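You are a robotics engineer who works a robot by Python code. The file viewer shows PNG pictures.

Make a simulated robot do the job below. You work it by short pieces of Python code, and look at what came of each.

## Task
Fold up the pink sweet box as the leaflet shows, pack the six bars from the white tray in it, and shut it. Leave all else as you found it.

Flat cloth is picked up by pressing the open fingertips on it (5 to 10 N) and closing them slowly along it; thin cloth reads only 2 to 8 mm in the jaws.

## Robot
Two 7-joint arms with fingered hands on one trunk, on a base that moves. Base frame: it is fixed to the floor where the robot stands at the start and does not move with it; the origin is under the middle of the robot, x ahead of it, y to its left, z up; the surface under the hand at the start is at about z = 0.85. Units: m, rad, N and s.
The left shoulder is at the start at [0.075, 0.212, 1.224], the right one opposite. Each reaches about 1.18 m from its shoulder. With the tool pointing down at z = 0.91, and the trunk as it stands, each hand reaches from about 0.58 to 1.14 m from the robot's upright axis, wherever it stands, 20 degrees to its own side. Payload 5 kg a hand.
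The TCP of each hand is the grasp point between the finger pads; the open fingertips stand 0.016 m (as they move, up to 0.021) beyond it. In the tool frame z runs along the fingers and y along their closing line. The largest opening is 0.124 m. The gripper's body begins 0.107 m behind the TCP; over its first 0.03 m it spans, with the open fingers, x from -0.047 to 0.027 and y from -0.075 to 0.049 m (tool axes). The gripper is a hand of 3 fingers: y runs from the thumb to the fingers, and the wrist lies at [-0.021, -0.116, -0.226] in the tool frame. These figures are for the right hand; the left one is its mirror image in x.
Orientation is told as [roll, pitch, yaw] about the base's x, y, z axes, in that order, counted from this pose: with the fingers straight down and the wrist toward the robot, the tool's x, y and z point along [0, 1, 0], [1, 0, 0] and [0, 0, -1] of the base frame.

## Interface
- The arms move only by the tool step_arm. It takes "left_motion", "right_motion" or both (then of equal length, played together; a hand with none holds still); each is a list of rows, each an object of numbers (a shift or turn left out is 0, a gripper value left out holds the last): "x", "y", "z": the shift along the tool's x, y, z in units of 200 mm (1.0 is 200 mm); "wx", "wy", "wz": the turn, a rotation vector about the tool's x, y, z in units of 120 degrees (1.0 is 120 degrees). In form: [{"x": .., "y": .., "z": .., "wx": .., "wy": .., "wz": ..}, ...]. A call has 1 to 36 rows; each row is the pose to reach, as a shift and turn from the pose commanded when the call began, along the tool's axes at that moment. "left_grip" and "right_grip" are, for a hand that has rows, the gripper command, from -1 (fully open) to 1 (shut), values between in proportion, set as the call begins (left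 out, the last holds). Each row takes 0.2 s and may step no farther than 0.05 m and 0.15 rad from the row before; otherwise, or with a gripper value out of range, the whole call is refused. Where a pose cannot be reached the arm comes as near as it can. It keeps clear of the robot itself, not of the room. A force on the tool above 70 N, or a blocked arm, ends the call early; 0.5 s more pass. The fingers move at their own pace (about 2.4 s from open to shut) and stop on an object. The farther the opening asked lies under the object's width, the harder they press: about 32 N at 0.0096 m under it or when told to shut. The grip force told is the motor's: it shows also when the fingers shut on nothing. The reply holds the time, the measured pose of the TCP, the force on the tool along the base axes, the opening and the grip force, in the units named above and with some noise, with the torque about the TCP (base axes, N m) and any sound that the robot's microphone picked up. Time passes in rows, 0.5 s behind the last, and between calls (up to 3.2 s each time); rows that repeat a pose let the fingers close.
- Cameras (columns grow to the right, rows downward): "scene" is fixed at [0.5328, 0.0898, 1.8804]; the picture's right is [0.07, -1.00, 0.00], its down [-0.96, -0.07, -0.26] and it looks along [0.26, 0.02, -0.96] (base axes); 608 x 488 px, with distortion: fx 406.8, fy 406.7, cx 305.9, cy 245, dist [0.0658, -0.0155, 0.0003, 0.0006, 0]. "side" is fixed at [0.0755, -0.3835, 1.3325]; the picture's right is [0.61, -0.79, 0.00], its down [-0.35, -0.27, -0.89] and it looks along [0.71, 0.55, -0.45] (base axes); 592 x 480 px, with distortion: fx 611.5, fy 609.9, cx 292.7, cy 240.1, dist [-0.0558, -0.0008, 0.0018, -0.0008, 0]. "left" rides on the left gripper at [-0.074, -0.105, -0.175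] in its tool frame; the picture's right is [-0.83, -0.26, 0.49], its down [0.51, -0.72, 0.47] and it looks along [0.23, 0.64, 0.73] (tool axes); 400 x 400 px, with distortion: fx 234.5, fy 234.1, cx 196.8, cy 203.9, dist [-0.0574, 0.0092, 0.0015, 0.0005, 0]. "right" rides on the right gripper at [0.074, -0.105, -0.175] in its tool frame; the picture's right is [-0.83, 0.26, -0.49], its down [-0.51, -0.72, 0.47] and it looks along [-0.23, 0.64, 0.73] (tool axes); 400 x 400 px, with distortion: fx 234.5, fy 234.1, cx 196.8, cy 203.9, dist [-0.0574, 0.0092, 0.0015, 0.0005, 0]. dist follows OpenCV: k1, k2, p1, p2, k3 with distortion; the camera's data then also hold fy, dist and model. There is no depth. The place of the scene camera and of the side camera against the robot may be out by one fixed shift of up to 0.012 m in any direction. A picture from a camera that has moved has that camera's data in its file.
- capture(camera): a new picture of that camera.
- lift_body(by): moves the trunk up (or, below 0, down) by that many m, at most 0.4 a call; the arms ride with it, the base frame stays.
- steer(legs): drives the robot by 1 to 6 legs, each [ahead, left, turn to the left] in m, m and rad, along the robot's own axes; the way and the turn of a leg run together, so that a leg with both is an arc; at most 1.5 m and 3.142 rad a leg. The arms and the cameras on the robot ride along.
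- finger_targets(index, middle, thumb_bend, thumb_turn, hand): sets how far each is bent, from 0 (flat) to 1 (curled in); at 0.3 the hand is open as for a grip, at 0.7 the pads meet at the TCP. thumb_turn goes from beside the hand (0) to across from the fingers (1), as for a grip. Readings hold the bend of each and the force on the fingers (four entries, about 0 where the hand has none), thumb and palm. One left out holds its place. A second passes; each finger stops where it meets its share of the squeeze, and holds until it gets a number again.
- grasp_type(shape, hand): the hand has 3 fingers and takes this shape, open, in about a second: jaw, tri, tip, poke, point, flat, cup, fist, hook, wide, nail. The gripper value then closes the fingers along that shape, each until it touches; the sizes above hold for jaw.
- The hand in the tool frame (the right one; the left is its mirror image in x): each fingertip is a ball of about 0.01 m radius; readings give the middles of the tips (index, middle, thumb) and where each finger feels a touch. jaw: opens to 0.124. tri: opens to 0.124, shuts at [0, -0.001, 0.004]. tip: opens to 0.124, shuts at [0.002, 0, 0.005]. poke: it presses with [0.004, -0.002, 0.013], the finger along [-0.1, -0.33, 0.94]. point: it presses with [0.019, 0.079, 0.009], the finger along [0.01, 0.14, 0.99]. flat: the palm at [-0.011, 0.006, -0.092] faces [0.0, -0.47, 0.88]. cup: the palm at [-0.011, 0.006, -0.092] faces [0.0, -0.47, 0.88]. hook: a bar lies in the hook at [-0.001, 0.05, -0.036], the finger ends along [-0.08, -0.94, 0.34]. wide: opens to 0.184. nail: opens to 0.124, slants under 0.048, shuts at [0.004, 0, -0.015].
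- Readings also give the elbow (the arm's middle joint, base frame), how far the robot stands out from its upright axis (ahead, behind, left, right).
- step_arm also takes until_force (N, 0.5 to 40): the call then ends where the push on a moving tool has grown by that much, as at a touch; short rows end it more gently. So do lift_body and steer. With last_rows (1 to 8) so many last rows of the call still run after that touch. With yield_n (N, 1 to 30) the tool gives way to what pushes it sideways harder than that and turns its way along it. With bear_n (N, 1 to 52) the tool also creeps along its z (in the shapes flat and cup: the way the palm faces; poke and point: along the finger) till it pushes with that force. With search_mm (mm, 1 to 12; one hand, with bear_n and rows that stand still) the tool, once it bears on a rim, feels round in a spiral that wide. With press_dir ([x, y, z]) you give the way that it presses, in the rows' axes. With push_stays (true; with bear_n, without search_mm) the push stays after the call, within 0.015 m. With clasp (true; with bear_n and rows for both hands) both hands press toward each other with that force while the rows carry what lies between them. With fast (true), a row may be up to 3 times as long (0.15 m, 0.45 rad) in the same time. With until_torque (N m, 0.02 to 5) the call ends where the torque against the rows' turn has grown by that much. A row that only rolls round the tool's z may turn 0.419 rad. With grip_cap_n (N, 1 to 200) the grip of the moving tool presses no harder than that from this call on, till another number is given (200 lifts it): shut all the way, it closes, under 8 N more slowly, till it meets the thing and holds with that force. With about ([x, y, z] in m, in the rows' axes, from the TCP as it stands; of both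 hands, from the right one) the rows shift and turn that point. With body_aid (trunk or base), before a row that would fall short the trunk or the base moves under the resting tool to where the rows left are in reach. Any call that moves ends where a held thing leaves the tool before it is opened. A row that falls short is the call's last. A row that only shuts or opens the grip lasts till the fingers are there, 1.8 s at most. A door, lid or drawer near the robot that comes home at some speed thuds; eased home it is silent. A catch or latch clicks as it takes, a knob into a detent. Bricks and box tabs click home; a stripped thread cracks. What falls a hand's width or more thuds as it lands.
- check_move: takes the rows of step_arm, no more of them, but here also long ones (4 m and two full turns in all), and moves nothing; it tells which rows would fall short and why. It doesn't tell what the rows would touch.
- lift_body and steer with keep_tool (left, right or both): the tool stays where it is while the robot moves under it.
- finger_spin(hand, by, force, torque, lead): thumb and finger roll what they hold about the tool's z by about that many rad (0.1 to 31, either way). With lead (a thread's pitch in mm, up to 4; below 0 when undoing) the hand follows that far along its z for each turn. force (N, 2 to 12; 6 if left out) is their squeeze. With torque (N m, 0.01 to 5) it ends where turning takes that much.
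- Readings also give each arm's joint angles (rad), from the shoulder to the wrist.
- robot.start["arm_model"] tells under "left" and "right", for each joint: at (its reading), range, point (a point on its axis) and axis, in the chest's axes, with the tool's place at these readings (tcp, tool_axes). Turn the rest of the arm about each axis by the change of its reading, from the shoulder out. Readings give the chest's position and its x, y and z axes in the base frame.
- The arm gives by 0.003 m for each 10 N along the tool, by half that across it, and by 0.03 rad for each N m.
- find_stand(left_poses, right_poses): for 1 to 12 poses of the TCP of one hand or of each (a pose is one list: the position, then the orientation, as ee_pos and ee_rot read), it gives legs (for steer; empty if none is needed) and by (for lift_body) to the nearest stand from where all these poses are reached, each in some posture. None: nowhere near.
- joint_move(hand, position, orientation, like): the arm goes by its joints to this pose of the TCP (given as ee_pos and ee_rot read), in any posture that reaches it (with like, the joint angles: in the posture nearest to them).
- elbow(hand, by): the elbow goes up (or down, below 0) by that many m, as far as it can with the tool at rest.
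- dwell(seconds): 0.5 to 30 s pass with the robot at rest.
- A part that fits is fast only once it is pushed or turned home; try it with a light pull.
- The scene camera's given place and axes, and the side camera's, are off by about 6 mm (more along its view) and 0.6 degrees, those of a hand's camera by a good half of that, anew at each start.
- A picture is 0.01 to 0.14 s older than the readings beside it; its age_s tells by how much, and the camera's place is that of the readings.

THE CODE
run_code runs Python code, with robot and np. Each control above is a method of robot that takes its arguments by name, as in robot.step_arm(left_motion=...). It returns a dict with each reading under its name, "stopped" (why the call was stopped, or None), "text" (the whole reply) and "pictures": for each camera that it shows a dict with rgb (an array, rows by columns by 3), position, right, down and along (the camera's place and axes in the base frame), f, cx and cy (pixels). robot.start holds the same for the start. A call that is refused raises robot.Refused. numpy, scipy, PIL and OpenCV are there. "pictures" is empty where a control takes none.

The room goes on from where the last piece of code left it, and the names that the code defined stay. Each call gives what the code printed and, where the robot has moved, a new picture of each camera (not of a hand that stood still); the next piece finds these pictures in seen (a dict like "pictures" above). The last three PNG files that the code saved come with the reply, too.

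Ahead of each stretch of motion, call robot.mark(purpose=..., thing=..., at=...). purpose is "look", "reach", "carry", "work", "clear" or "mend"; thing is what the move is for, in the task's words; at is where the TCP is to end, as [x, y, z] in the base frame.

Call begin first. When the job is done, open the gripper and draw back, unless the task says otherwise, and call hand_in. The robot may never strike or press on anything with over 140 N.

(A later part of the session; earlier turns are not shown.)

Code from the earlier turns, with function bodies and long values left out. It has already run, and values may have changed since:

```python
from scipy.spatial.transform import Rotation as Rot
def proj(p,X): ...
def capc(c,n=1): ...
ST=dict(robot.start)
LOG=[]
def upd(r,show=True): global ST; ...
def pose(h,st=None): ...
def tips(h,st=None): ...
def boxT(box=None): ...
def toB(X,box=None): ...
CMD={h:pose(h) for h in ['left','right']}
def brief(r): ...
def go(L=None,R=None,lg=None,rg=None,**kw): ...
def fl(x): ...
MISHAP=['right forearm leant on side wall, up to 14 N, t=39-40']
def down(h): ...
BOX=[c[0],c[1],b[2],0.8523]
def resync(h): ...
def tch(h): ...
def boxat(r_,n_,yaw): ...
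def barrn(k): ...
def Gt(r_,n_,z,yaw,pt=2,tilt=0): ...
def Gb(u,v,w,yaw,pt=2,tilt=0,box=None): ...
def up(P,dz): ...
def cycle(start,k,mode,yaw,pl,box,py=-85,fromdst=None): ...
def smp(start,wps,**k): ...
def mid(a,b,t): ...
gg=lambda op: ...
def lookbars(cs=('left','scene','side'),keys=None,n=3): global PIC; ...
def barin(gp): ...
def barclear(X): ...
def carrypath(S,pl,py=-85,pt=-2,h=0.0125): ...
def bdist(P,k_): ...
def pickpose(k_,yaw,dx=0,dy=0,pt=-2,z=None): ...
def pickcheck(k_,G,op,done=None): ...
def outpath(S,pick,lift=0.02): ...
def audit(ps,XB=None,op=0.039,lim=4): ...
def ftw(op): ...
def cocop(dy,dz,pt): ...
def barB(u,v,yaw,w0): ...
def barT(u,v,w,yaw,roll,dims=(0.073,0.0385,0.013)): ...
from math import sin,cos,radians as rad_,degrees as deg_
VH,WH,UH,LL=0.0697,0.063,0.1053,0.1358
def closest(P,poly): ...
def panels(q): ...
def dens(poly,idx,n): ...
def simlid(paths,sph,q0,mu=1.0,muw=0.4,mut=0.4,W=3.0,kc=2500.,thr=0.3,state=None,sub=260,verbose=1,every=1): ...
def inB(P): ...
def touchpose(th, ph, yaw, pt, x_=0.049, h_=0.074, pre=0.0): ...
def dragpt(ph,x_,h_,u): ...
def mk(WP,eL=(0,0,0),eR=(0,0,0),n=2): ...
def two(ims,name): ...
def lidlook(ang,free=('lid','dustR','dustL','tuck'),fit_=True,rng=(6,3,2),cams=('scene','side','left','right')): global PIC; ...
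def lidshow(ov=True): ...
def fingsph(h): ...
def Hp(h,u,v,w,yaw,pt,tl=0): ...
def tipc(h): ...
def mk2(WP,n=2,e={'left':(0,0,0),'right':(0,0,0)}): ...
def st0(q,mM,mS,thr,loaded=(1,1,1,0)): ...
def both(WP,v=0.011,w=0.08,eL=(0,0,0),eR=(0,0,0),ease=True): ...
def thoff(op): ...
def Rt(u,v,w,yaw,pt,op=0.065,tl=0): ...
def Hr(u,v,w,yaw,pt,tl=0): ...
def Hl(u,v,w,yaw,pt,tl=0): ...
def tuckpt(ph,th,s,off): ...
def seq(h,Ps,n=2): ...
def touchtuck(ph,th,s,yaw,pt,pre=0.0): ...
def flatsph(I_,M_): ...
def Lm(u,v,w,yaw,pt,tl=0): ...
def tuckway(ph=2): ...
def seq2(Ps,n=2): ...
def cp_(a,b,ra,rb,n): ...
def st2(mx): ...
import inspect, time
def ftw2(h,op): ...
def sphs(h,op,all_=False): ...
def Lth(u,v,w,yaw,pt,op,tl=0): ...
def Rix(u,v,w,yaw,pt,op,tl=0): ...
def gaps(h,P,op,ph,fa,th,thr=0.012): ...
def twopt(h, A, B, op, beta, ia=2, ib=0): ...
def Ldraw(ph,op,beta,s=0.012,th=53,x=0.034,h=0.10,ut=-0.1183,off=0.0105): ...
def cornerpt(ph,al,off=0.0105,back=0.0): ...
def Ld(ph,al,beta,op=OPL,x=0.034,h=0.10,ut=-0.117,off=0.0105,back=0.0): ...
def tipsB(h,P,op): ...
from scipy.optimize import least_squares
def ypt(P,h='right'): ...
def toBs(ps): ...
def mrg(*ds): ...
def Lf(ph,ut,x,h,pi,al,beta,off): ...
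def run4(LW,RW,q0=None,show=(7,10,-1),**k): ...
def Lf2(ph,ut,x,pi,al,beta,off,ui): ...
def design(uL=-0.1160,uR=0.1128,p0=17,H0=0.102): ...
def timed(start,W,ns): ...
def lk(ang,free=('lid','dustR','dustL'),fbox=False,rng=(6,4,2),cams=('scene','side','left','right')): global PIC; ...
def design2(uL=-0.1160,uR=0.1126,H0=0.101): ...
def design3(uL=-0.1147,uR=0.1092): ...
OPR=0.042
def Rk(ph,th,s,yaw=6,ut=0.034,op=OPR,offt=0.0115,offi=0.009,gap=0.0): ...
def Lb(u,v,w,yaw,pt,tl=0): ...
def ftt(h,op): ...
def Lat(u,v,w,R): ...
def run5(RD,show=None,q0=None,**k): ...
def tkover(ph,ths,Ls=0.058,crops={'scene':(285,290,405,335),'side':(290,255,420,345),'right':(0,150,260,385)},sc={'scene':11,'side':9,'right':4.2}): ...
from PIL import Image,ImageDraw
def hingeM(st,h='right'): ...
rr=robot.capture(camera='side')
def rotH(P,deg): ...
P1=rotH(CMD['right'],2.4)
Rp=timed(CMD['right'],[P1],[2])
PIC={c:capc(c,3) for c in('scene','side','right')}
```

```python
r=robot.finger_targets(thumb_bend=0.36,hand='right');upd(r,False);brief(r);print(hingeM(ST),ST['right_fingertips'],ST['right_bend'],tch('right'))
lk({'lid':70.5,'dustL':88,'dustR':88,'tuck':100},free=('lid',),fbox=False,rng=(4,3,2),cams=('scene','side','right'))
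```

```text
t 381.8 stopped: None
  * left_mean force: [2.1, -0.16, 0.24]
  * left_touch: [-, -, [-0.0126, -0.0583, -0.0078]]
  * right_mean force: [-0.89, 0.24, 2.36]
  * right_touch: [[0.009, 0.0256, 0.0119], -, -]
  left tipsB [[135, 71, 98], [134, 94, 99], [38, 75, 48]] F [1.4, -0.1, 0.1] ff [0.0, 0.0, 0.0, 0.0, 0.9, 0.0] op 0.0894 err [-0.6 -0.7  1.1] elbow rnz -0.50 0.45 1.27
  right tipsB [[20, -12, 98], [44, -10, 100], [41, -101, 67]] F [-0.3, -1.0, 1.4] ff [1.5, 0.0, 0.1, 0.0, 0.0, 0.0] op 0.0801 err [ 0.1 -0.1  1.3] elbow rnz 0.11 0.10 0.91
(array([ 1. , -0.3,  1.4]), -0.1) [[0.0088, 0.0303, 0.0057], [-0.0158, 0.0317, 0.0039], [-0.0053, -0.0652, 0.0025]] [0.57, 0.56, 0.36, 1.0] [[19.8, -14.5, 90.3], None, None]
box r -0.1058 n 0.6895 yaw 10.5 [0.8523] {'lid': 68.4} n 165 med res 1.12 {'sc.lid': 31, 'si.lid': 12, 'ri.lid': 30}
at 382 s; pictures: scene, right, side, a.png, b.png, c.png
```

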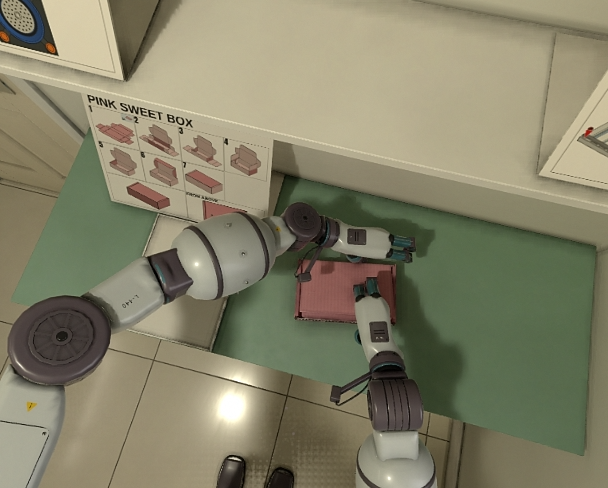

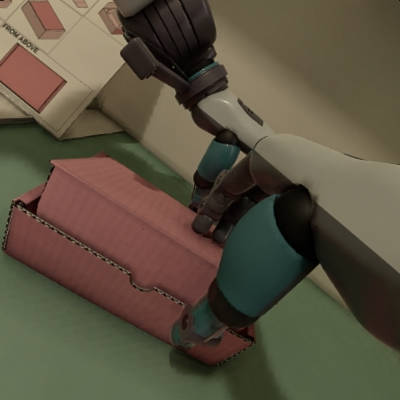

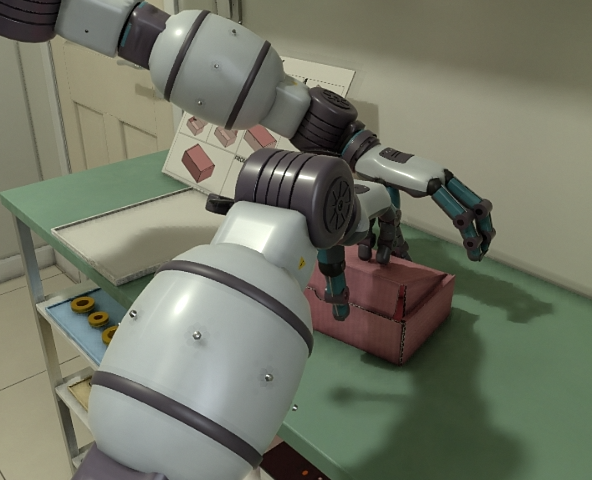

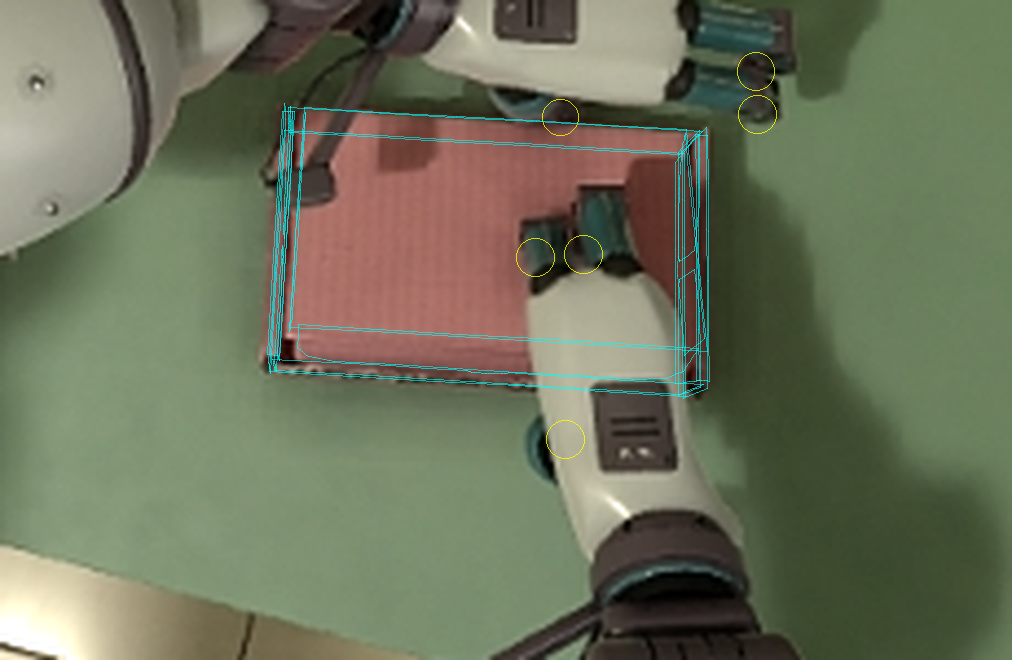

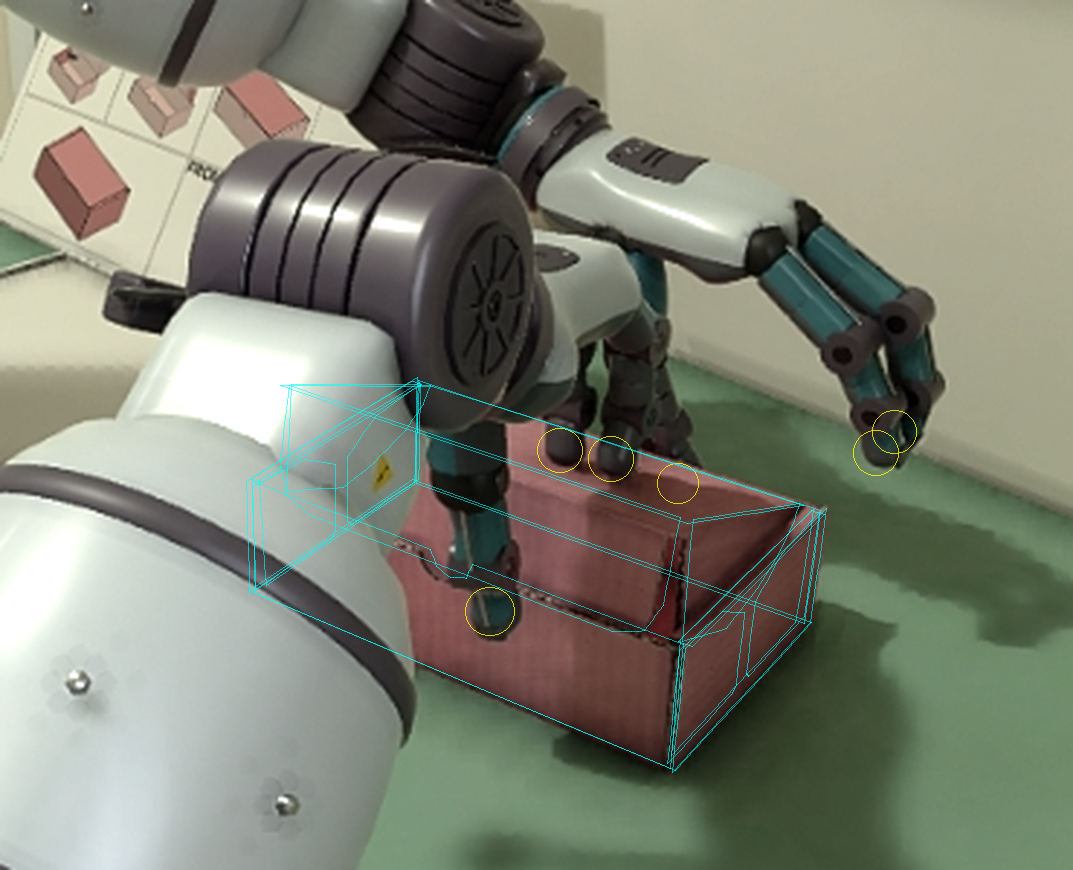

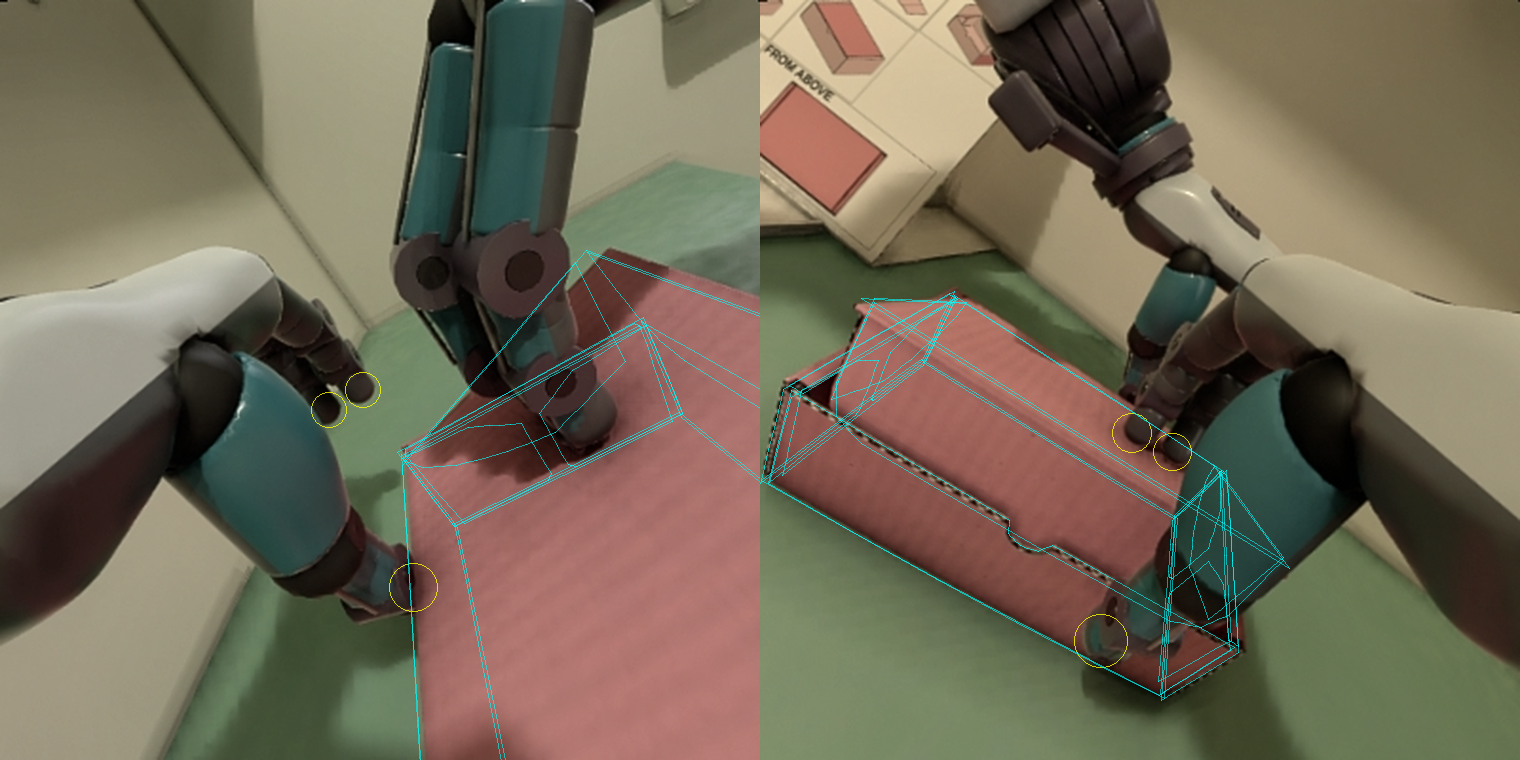

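```python
BOX[:]=boxat(-0.1060,0.6885,10.3)
C0=CMD['right'];ix=C0[0]+C0[1]@ftw2('right',OPR)[0]
def arc(d,extra=0):
    p=rotH((ix,C0[1]),d)[0];return (C0[0]+p-ix-np.array([0,0,extra]),C0[1])
RW=[arc(7),arc(14),arc(20),arc(23.5)]
for P in RW: print(np.round(tipsB('right',P,OPR)[:2]*1000,1).tolist())
Rp=timed(C0,RW,[2,2,2,3])
robot.mark(purpose='work',thing='lid of the pink sweet box, pressed shut',at=fl(Rp[-1][0]))
r=go(None,Rp,until_force=11);print(tch('right'),hingeM(ST))
lk({'lid':89,'dustL':88,'dustR':88,'tuck':91},free=(),cams=('scene','side','right'))
```

```text
[[20.1, -14.3, 87.1], [44.7, -12.3, 87.2]]
[[20.1, -16.6, 76.7], [44.7, -14.6, 76.8]]
[[20.1, -17.6, 67.6], [44.7, -15.5, 67.7]]
[[20.1, -17.7, 62.3], [44.7, -15.7, 62.4]]
t 383.8 stopped: stopped in row 7 (right hand): the force on the tool changed by as much as was asked; the commanded pose now lies on the row's line, as far along as the tool got
  * right_touch: [[0.0135, 0.0317, 0.0161], [-0.0101, 0.0303, 0.0168], -]
  * right joints allow a turn about the tool's z of: [2.443, -3.84]
  * stopped in row 7 (right hand): the force on the tool changed by as much as was asked; the commanded pose now lies on the row's line, as far along as the tool got
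  left tipsB [[135, 72, 98], [134, 96, 98], [41, 77, 48]] F [0.1, 0.3, 0.6] ff [0.1, 0.0, 0.1, 0.1, 0.0, 0.0] op 0.0878 err [-0.8 -0.7  0.7] elbow rnz -0.50 0.45 1.27
  right tipsB [[20, -17, 79], [45, -14, 79], [42, -106, 46]] F [0.5, 0.0, 2.5] ff [1.6, 1.4, 0.0, 0.0, 0.0, 0.1] op 0.0806 err [0. 0. 0.] elbow rnz 0.11 0.08 0.91
[[15.4, -12.4, 69.4], [39.0, -11.4, 68.3], None] (array([0. , 0.5, 2.5]), -0.19)
at 384 s; pictures: scene, right, side, a.png, b.png, c.png
```

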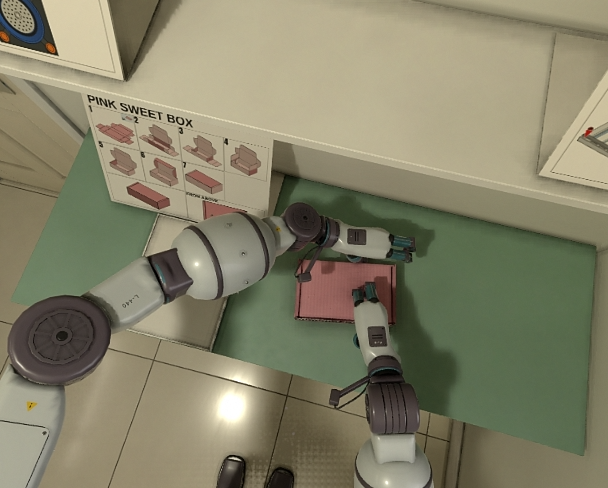

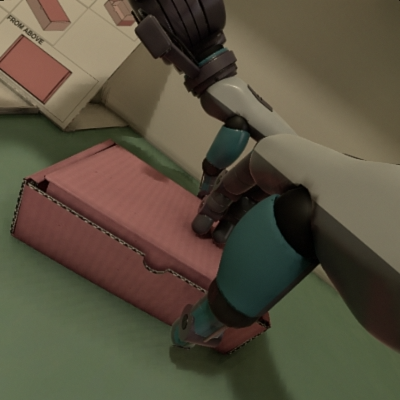

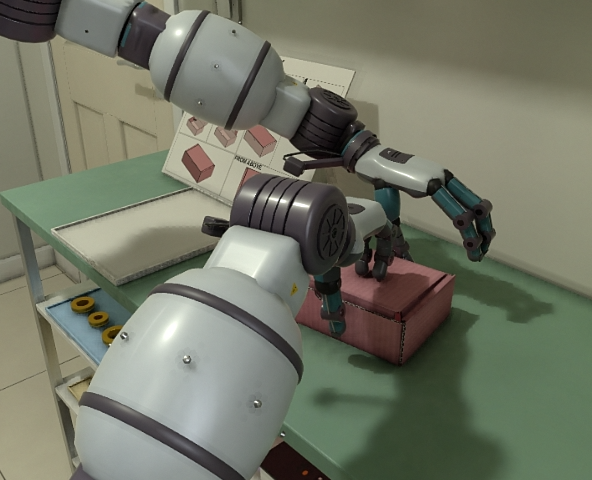

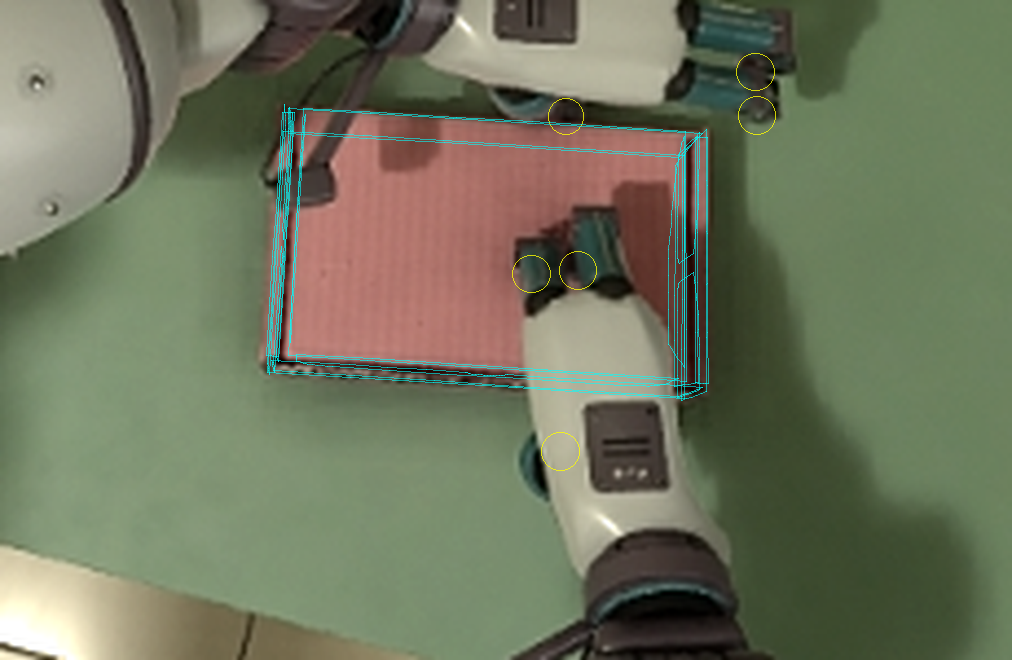

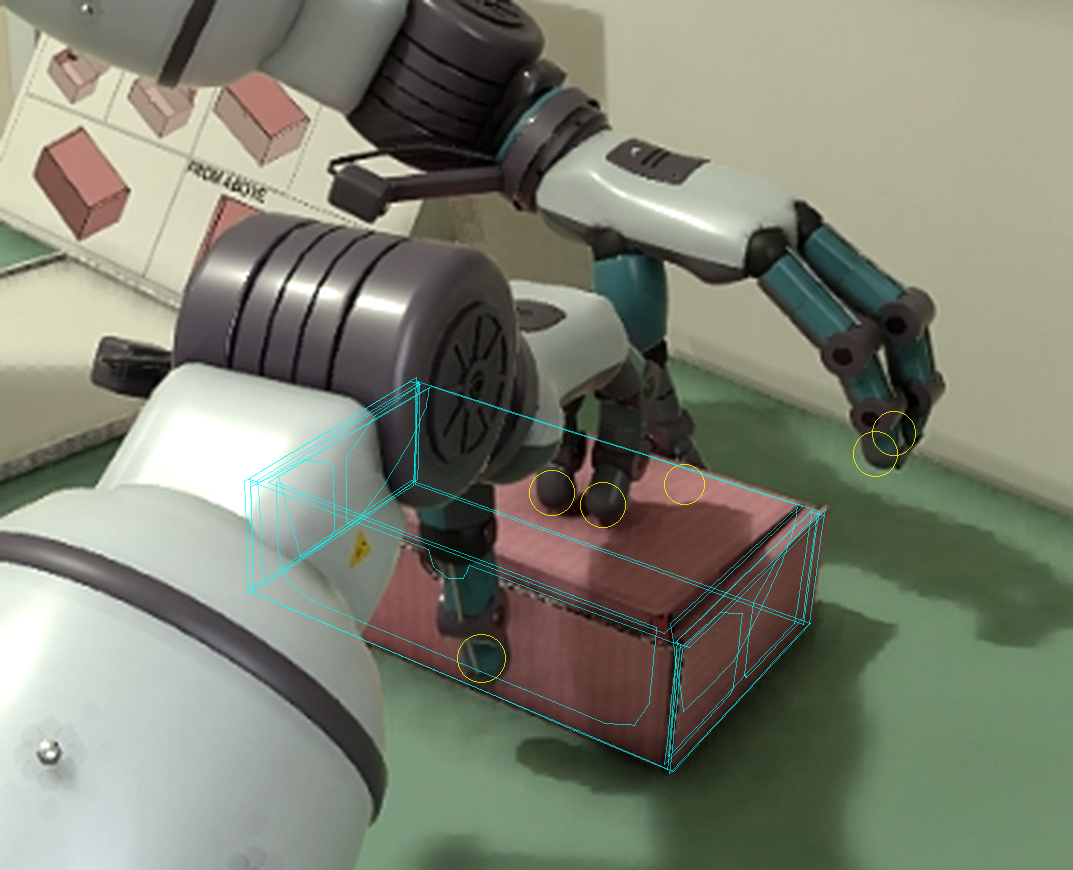

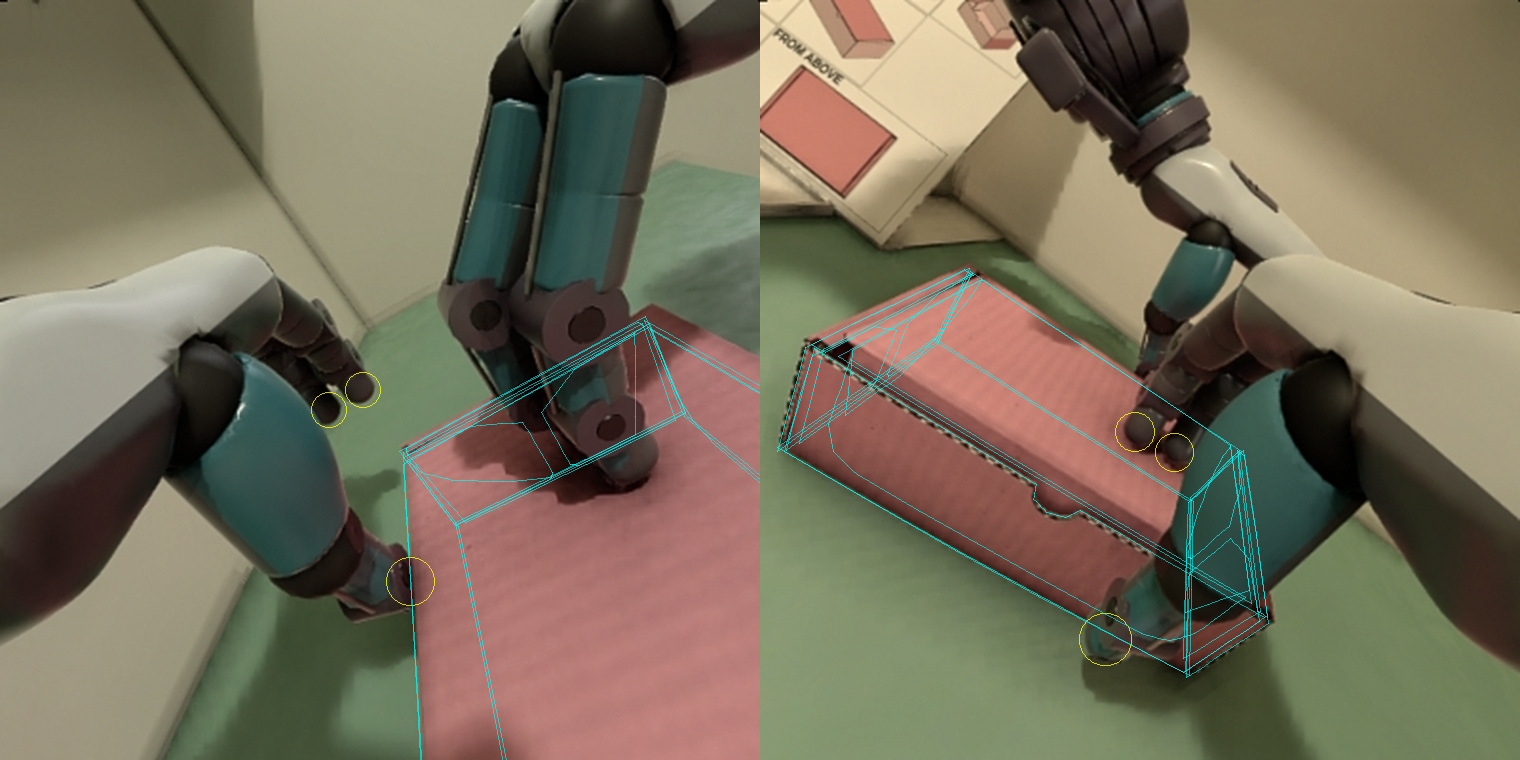

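```python
print(r['text'][:1500])
def lidover(phs,crops={'side':(300,255,470,375),'right':(0,130,280,385),'scene':(285,250,410,335)},sc={'scene':10,'side':7,'right':4},ov=True):
    O,Rb=boxT()
    for i,(c,bx) in enumerate(crops.items()):
        im=Image.fromarray(np.clip(PIC[c]['rgb'].astype(float)*1.45,0,255).astype(np.uint8)).crop(bx);s=sc[c];im=im.resize((int(im.width*s),int(im.height*s)),Image.BICUBIC);d=ImageDraw.Draw(im)
        def ln(X,col):
            U=(proj(PIC[c],O+np.array(X)@Rb.T)+0.5-bx[:2])*s;d.line([tuple(u) for u in U],fill=col,width=1)
        if ov:
            for ph,col in zip(phs,('cyan','yellow','lime')):
                ln([(u,*tuckpt(ph,0,h-LL,0.00115)) for u,h in[(-UH,0),(-UH,LL+0.001),(0,LL+0.001),(UH,LL+0.001),(UH,0)]],col)
            ln([(u,-0.0708,0.0635) for u in np.linspace(-0.115,0.115,9)],'red')
        im.save('%s.png'%'abc'[i])
lidover((85,90))
```

```text
clock: 383.8
left_ee_pos: [0.7765, -0.0903, 0.9297]
left_ee_rot: [-0.002, -0.491, -1.521]
left_force: [0.1, 0.3, 0.6]
left_wrist_torque: [-0.02, -0.05, -0.01]
left_opening: 0.0878
left_gripper_force: 0.0
left_shape: wide
left_bend: [0.42, 0.42, 0.41, 0.99]
left_finger forces: [0.1, 0.0, 0.1, 0.1, 0.0, 0.0]
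left_fingertips: [[-0.0078, 0.0524, 0.0052], [0.0158, 0.0526, 0.0047], [0.0001, -0.0539, 0.0049]]
left_joint angles: [1.634, 0.166, -2.005, 0.962, 0.073, 0.508, 1.388]
left_elbow: [0.5284, 0.4231, 1.2654]
right_ee_pos: [0.6507, -0.0381, 0.925]
right_ee_rot: [-0.001, -0.378, 0.103]
right_force: [0.5, 0.0, 2.5]
right_wrist_torque: [0.06, -0.1, 0.02]
right_opening: 0.0806
right_gripper_force: 1.6
right_shape: fingers
right_bend: [0.57, 0.56, 0.36, 1.0]
right_finger forces: [1.6, 1.4, 0.0, 0.0, 0.0, 0.1]
right_fingertips: [[0.0088, 0.0303, 0.0057], [-0.0159, 0.0317, 0.0056], [-0.0053, -0.0652, 0.0025]]
right_touch: [[0.0135, 0.0317, 0.0161], [-0.0101, 0.0303, 0.0168], -]
right_joint angles: [0.346, 0.318, -0.148, 2.021, 0.337, -1.052, 0.044]
right_elbow: [0.0617, -0.1247, 0.9087]
right joints allow a turn about the tool's z of: [2.443, -3.84]
trunk travel left (down, up): [-0.539, 0.024]
robot x, y, heading: [0.0026, 0.2433, -0.155]
stands out: [0.86, 0.26, 0.355, 0.434]
chest position: [0.0074, 0.2468, 1.3599]
chest axes: [[0.9638, -0.1553, -0.2167], [0.159, 0.9873, -0.0001], [0.214, -0.0344, 0.9762]]
stopped in row 7 (right hand): the force on the tool changed by as much as w
at 384 s; pictures: a.png, b.png, c.png
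```

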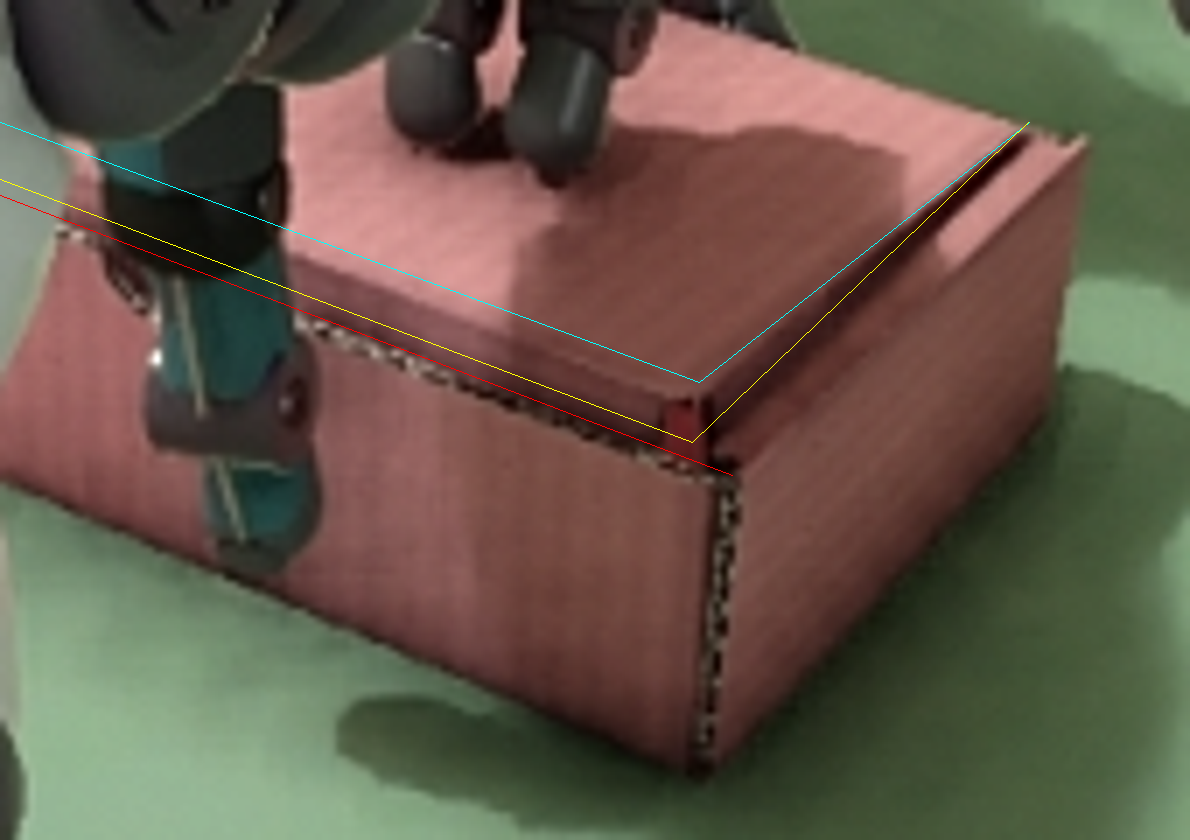

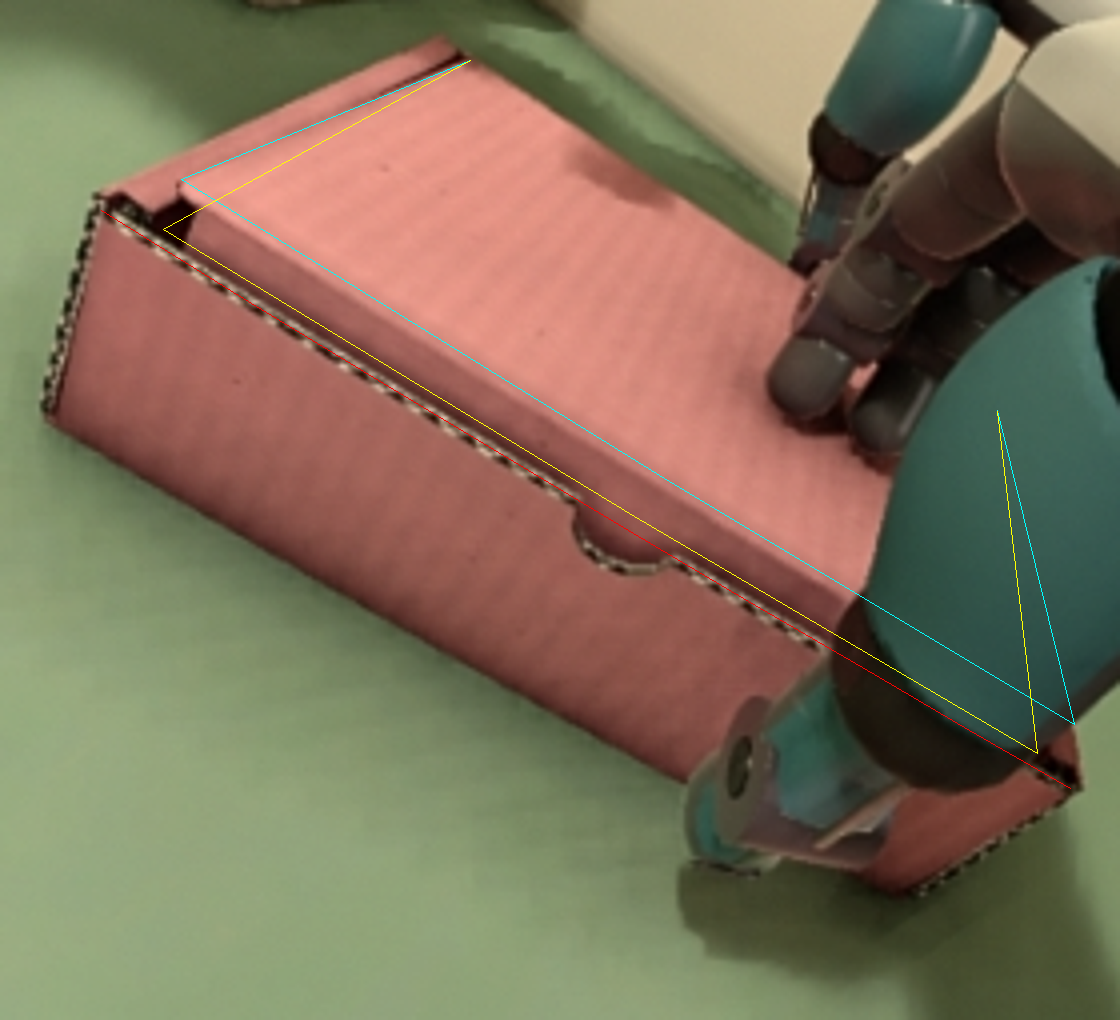

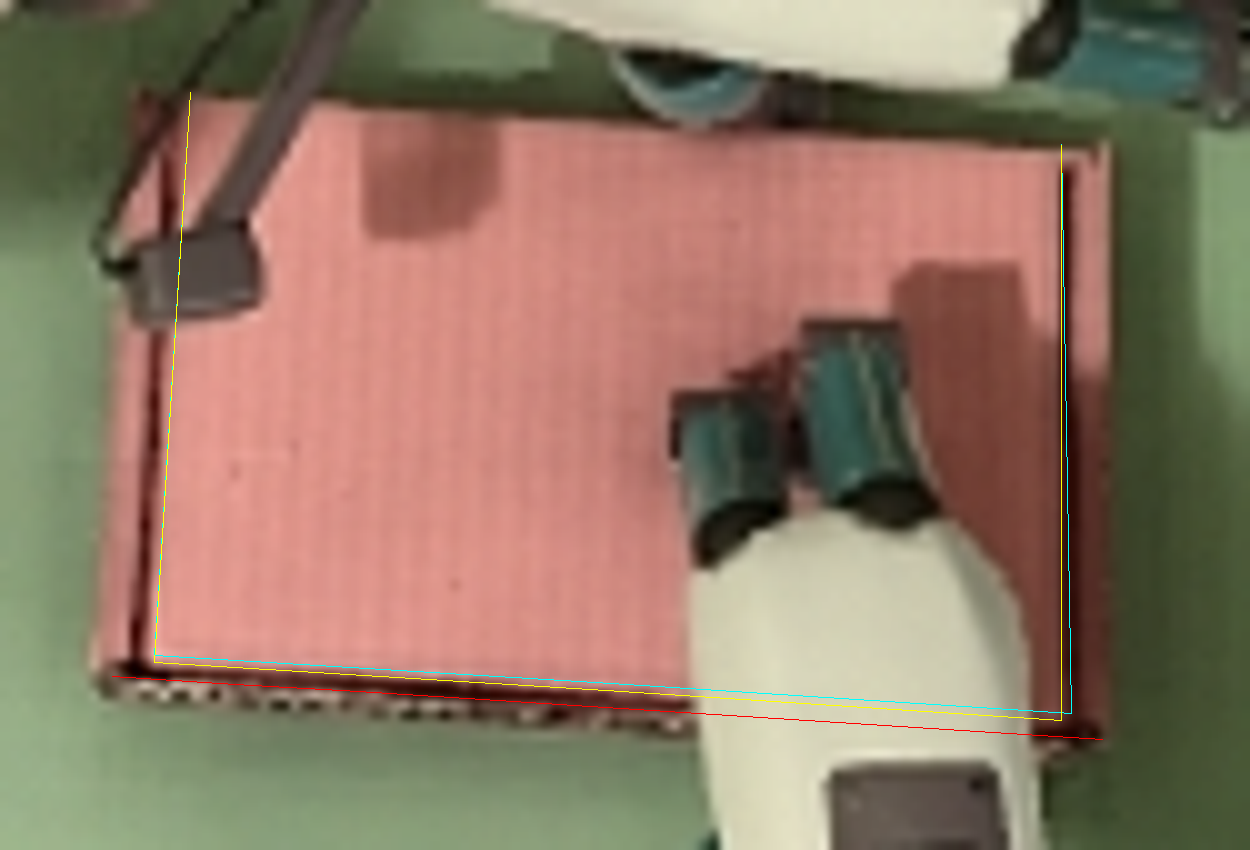

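```python
def unp(c,px,w,box):
    O,Rb=boxT(box) if 'box' in inspect.signature(boxT).parameters else boxT()
    f=lambda x:proj(PIC[c],np.array([O+Rb@np.r_[x,w]]))[0]-px
    return np.round(least_squares(f,[0.,0.]).x*1000,1)
B0=list(BOX);BOX[:]=boxat(-0.1041,0.6850,9.05)
cv=lambda x,y:np.array([235+x/4.4-0.5,235+y/4.4-0.5])
for nm,(x,y),ws in[('green front-left',(510,373),(0.027,0.013)),('green front-right',(580,368),(0.027,0.013)),('orange front',(560,380),(0.013,0.0)),('orange right',(586,376),(0.013,0.0)),('wall top',(560,396),(0.0635,)),('almond front',(480,358),(0.04,)),('purple front',(390,355),(0.027,))]:
    print(nm,[unp('scene',cv(x,y),w,None).tolist() for w in ws])
BOX[:]=B0
```

```text
green front-left [[16.4, -60.2], [17.9, -58.8]]
green front-right [[54.5, -54.3], [56.6, -52.8]]
orange front [[45.8, -60.3], [47.5, -59.1]]
orange right [[60.1, -56.9], [62.0, -55.6]]
wall top [[39.3, -73.5]]
almond front [[-1.6, -54.9]]
purple front [[-49.9, -56.0]]
at 384 s; pictures: none, as the robot has not moved
```

```python
resync('right');Rr=CMD['right'][1];pd=[float(x) for x in Rr.T@np.array([0,0,-1.])]
w0=toB(tips('right'))[:2,2]
r=go(None,[CMD['right']]*9,bear_n=16,press_dir=pd,push_stays=True);print(tch('right'),hingeM(ST),w0,toB(tips('right'))[:2,2])
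PIC={c:capc(c,3) for c in('scene','side','left','right')};lidover((85,90))
```

```text
t 385.7 stopped: None
  * left_mean force: [0.44, -0.13, -0.01]
  * left_touch: [-, -, [-0.0116, -0.0582, -0.0111]]
  * right_mean force: [-0.56, -1.19, 13.79]
  * right_touch: [[0.0143, 0.0333, 0.0155], [-0.0122, 0.0306, 0.0149], -]
  * right joints allow a turn about the tool's z of: [2.443, -3.84]
  left tipsB [[135, 72, 98], [134, 95, 99], [39, 77, 48]] F [-0.1, 0.2, -0.5] ff [0.0, 0.0, 0.1, 0.0, 0.7, 0.1] op 0.0877 err [-0.9 -0.4  1.4] elbow rnz -0.50 0.45 1.27
  right tipsB [[21, -16, 80], [45, -13, 82], [42, -106, 46]] F [-0.7, -1.8, 15.0] ff [9.4, 5.8, 0.1, 0.0, 0.0, 0.0] op 0.0822 err [0. 0. 0.] elbow rnz 0.11 0.08 0.91
[[14.6, -11.8, 70.8], [41.3, -12.4, 70.4], None] (array([ 1.8, -0.7, 15. ]), -1.22) [0.0786 0.0792] [0.0803 0.0821]
at 386 s; pictures: scene, side, a.png, b.png, c.png
```

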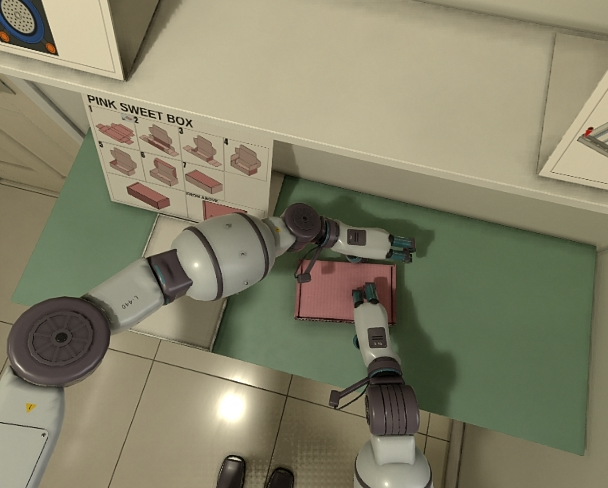

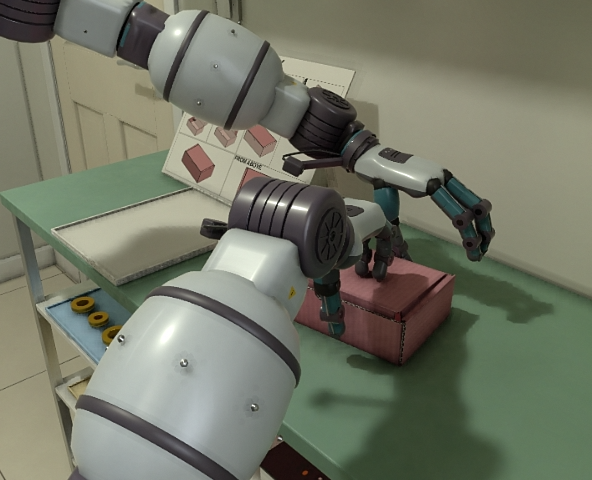

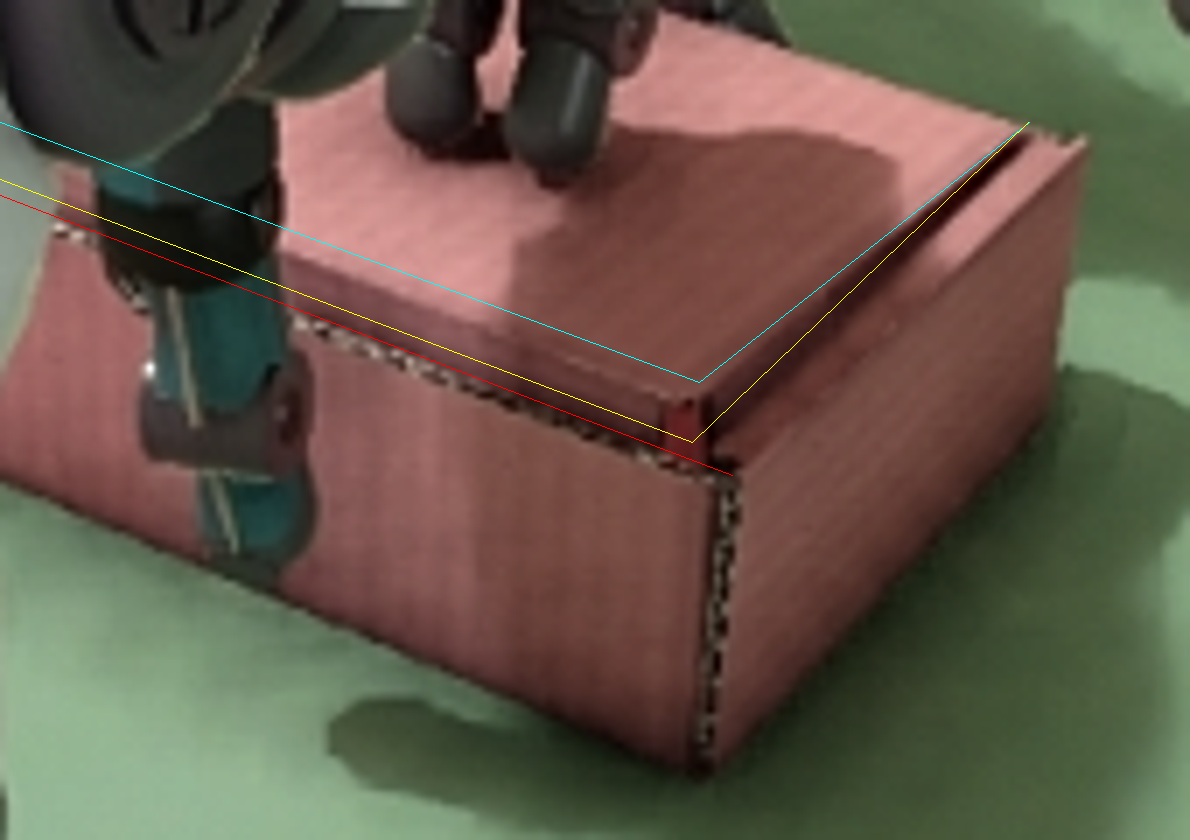

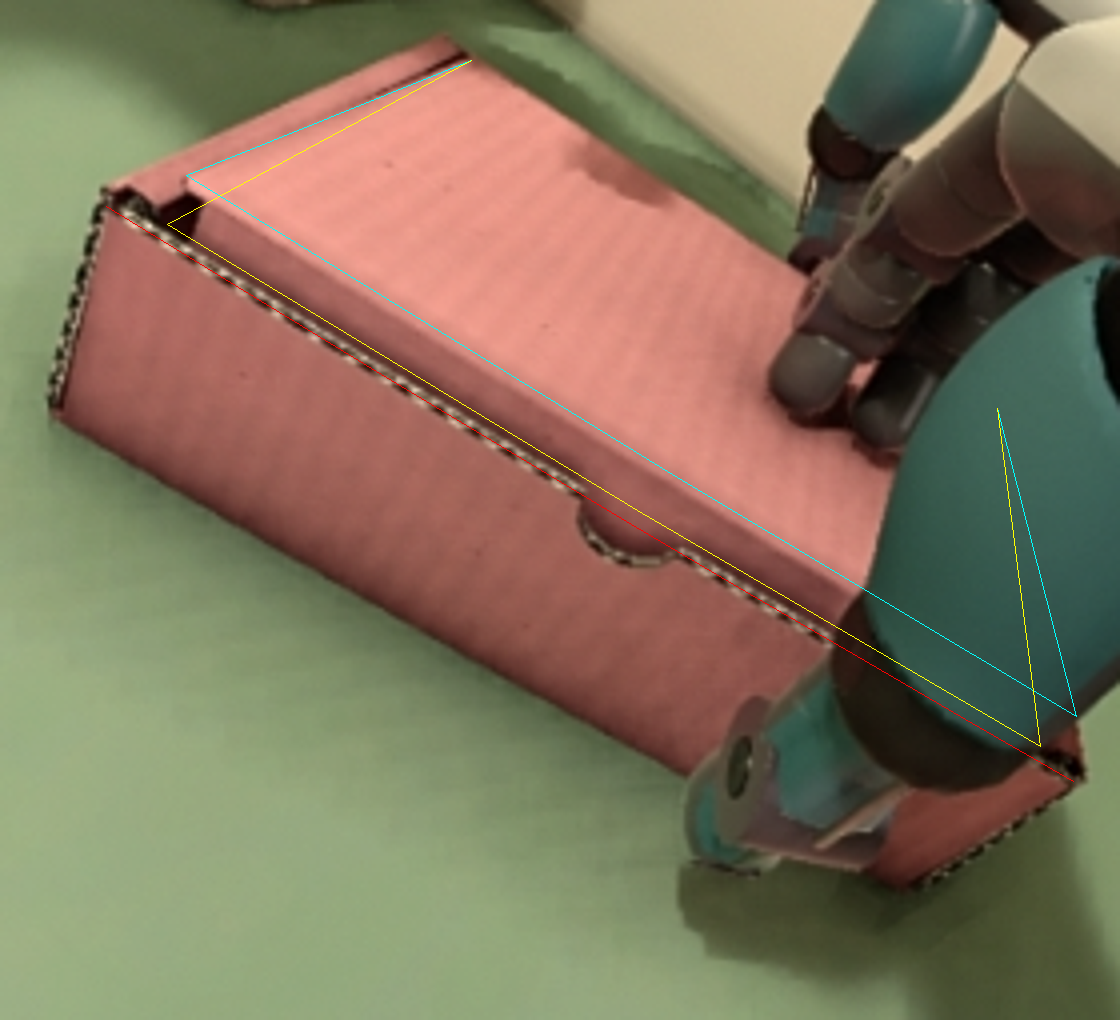

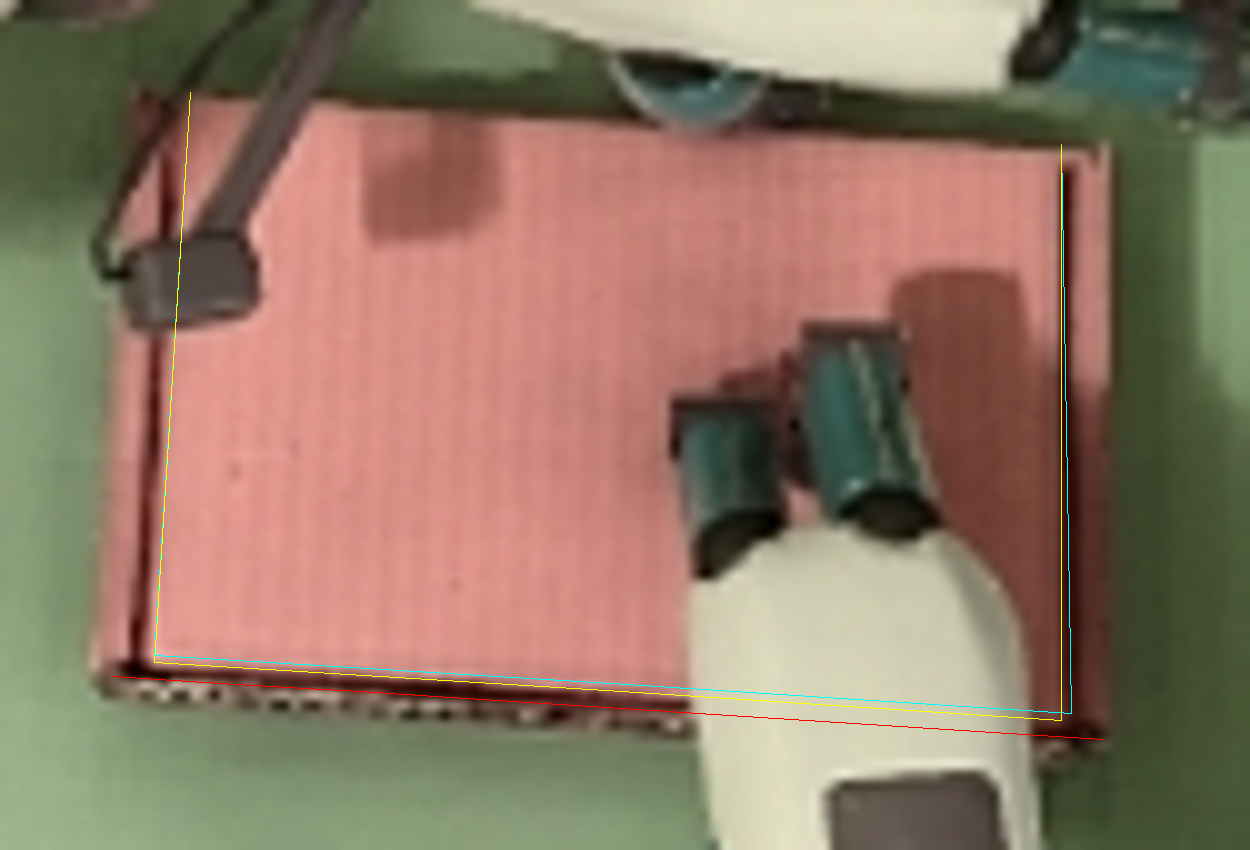

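```python
MISHAP.append('lid met a hard stop about 8 mm short of flush; pressed with 15 N, no motion')
PIC={c:capc(c,12) for c in('scene','side','left','right')}
def zoom(c,bx,s,g=1.6,gam=0.7,segs=()):
    a=(np.clip(PIC[c]['rgb'].astype(float)*g/255,0,1)**gam*255).astype(np.uint8);im=Image.fromarray(a).crop(bx);im=im.resize((int(im.width*s),int(im.height*s)),Image.BICUBIC);d=ImageDraw.Draw(im);O,Rb=boxT()
    for X,col in segs:
        U=(proj(PIC[c],O+np.array(X)@Rb.T)+0.5-bx[:2])*s;d.line([tuple(u) for u in U],fill=col,width=1)
    return im
sg=[([(u,*tuckpt(86.5,th,s_,0.00115)) for s_ in(0,0.02)],col) for u in(-0.101,0.101) for th,col in((92,'cyan'),(102,'yellow'))]
def hcat(ims,name):
    o=Image.new('RGB',(sum(i.width for i in ims),max(i.height for i in ims)));x=0
    for i in ims: o.paste(i,(x,0));x+=i.width
    o.save(name)
hcat([zoom('side',(382,300,412,335),22),zoom('side',(382,300,412,335),22,segs=sg)],'a.png')
hcat([zoom('right',(20,165,65,205),16),zoom('right',(135,240,180,280),16)],'b.png')
zoom('scene',(288,305,402,332),13,g=2.2,gam=0.6).save('c.png')
```

```text
at 386 s; pictures: a.png, b.png, c.png
```

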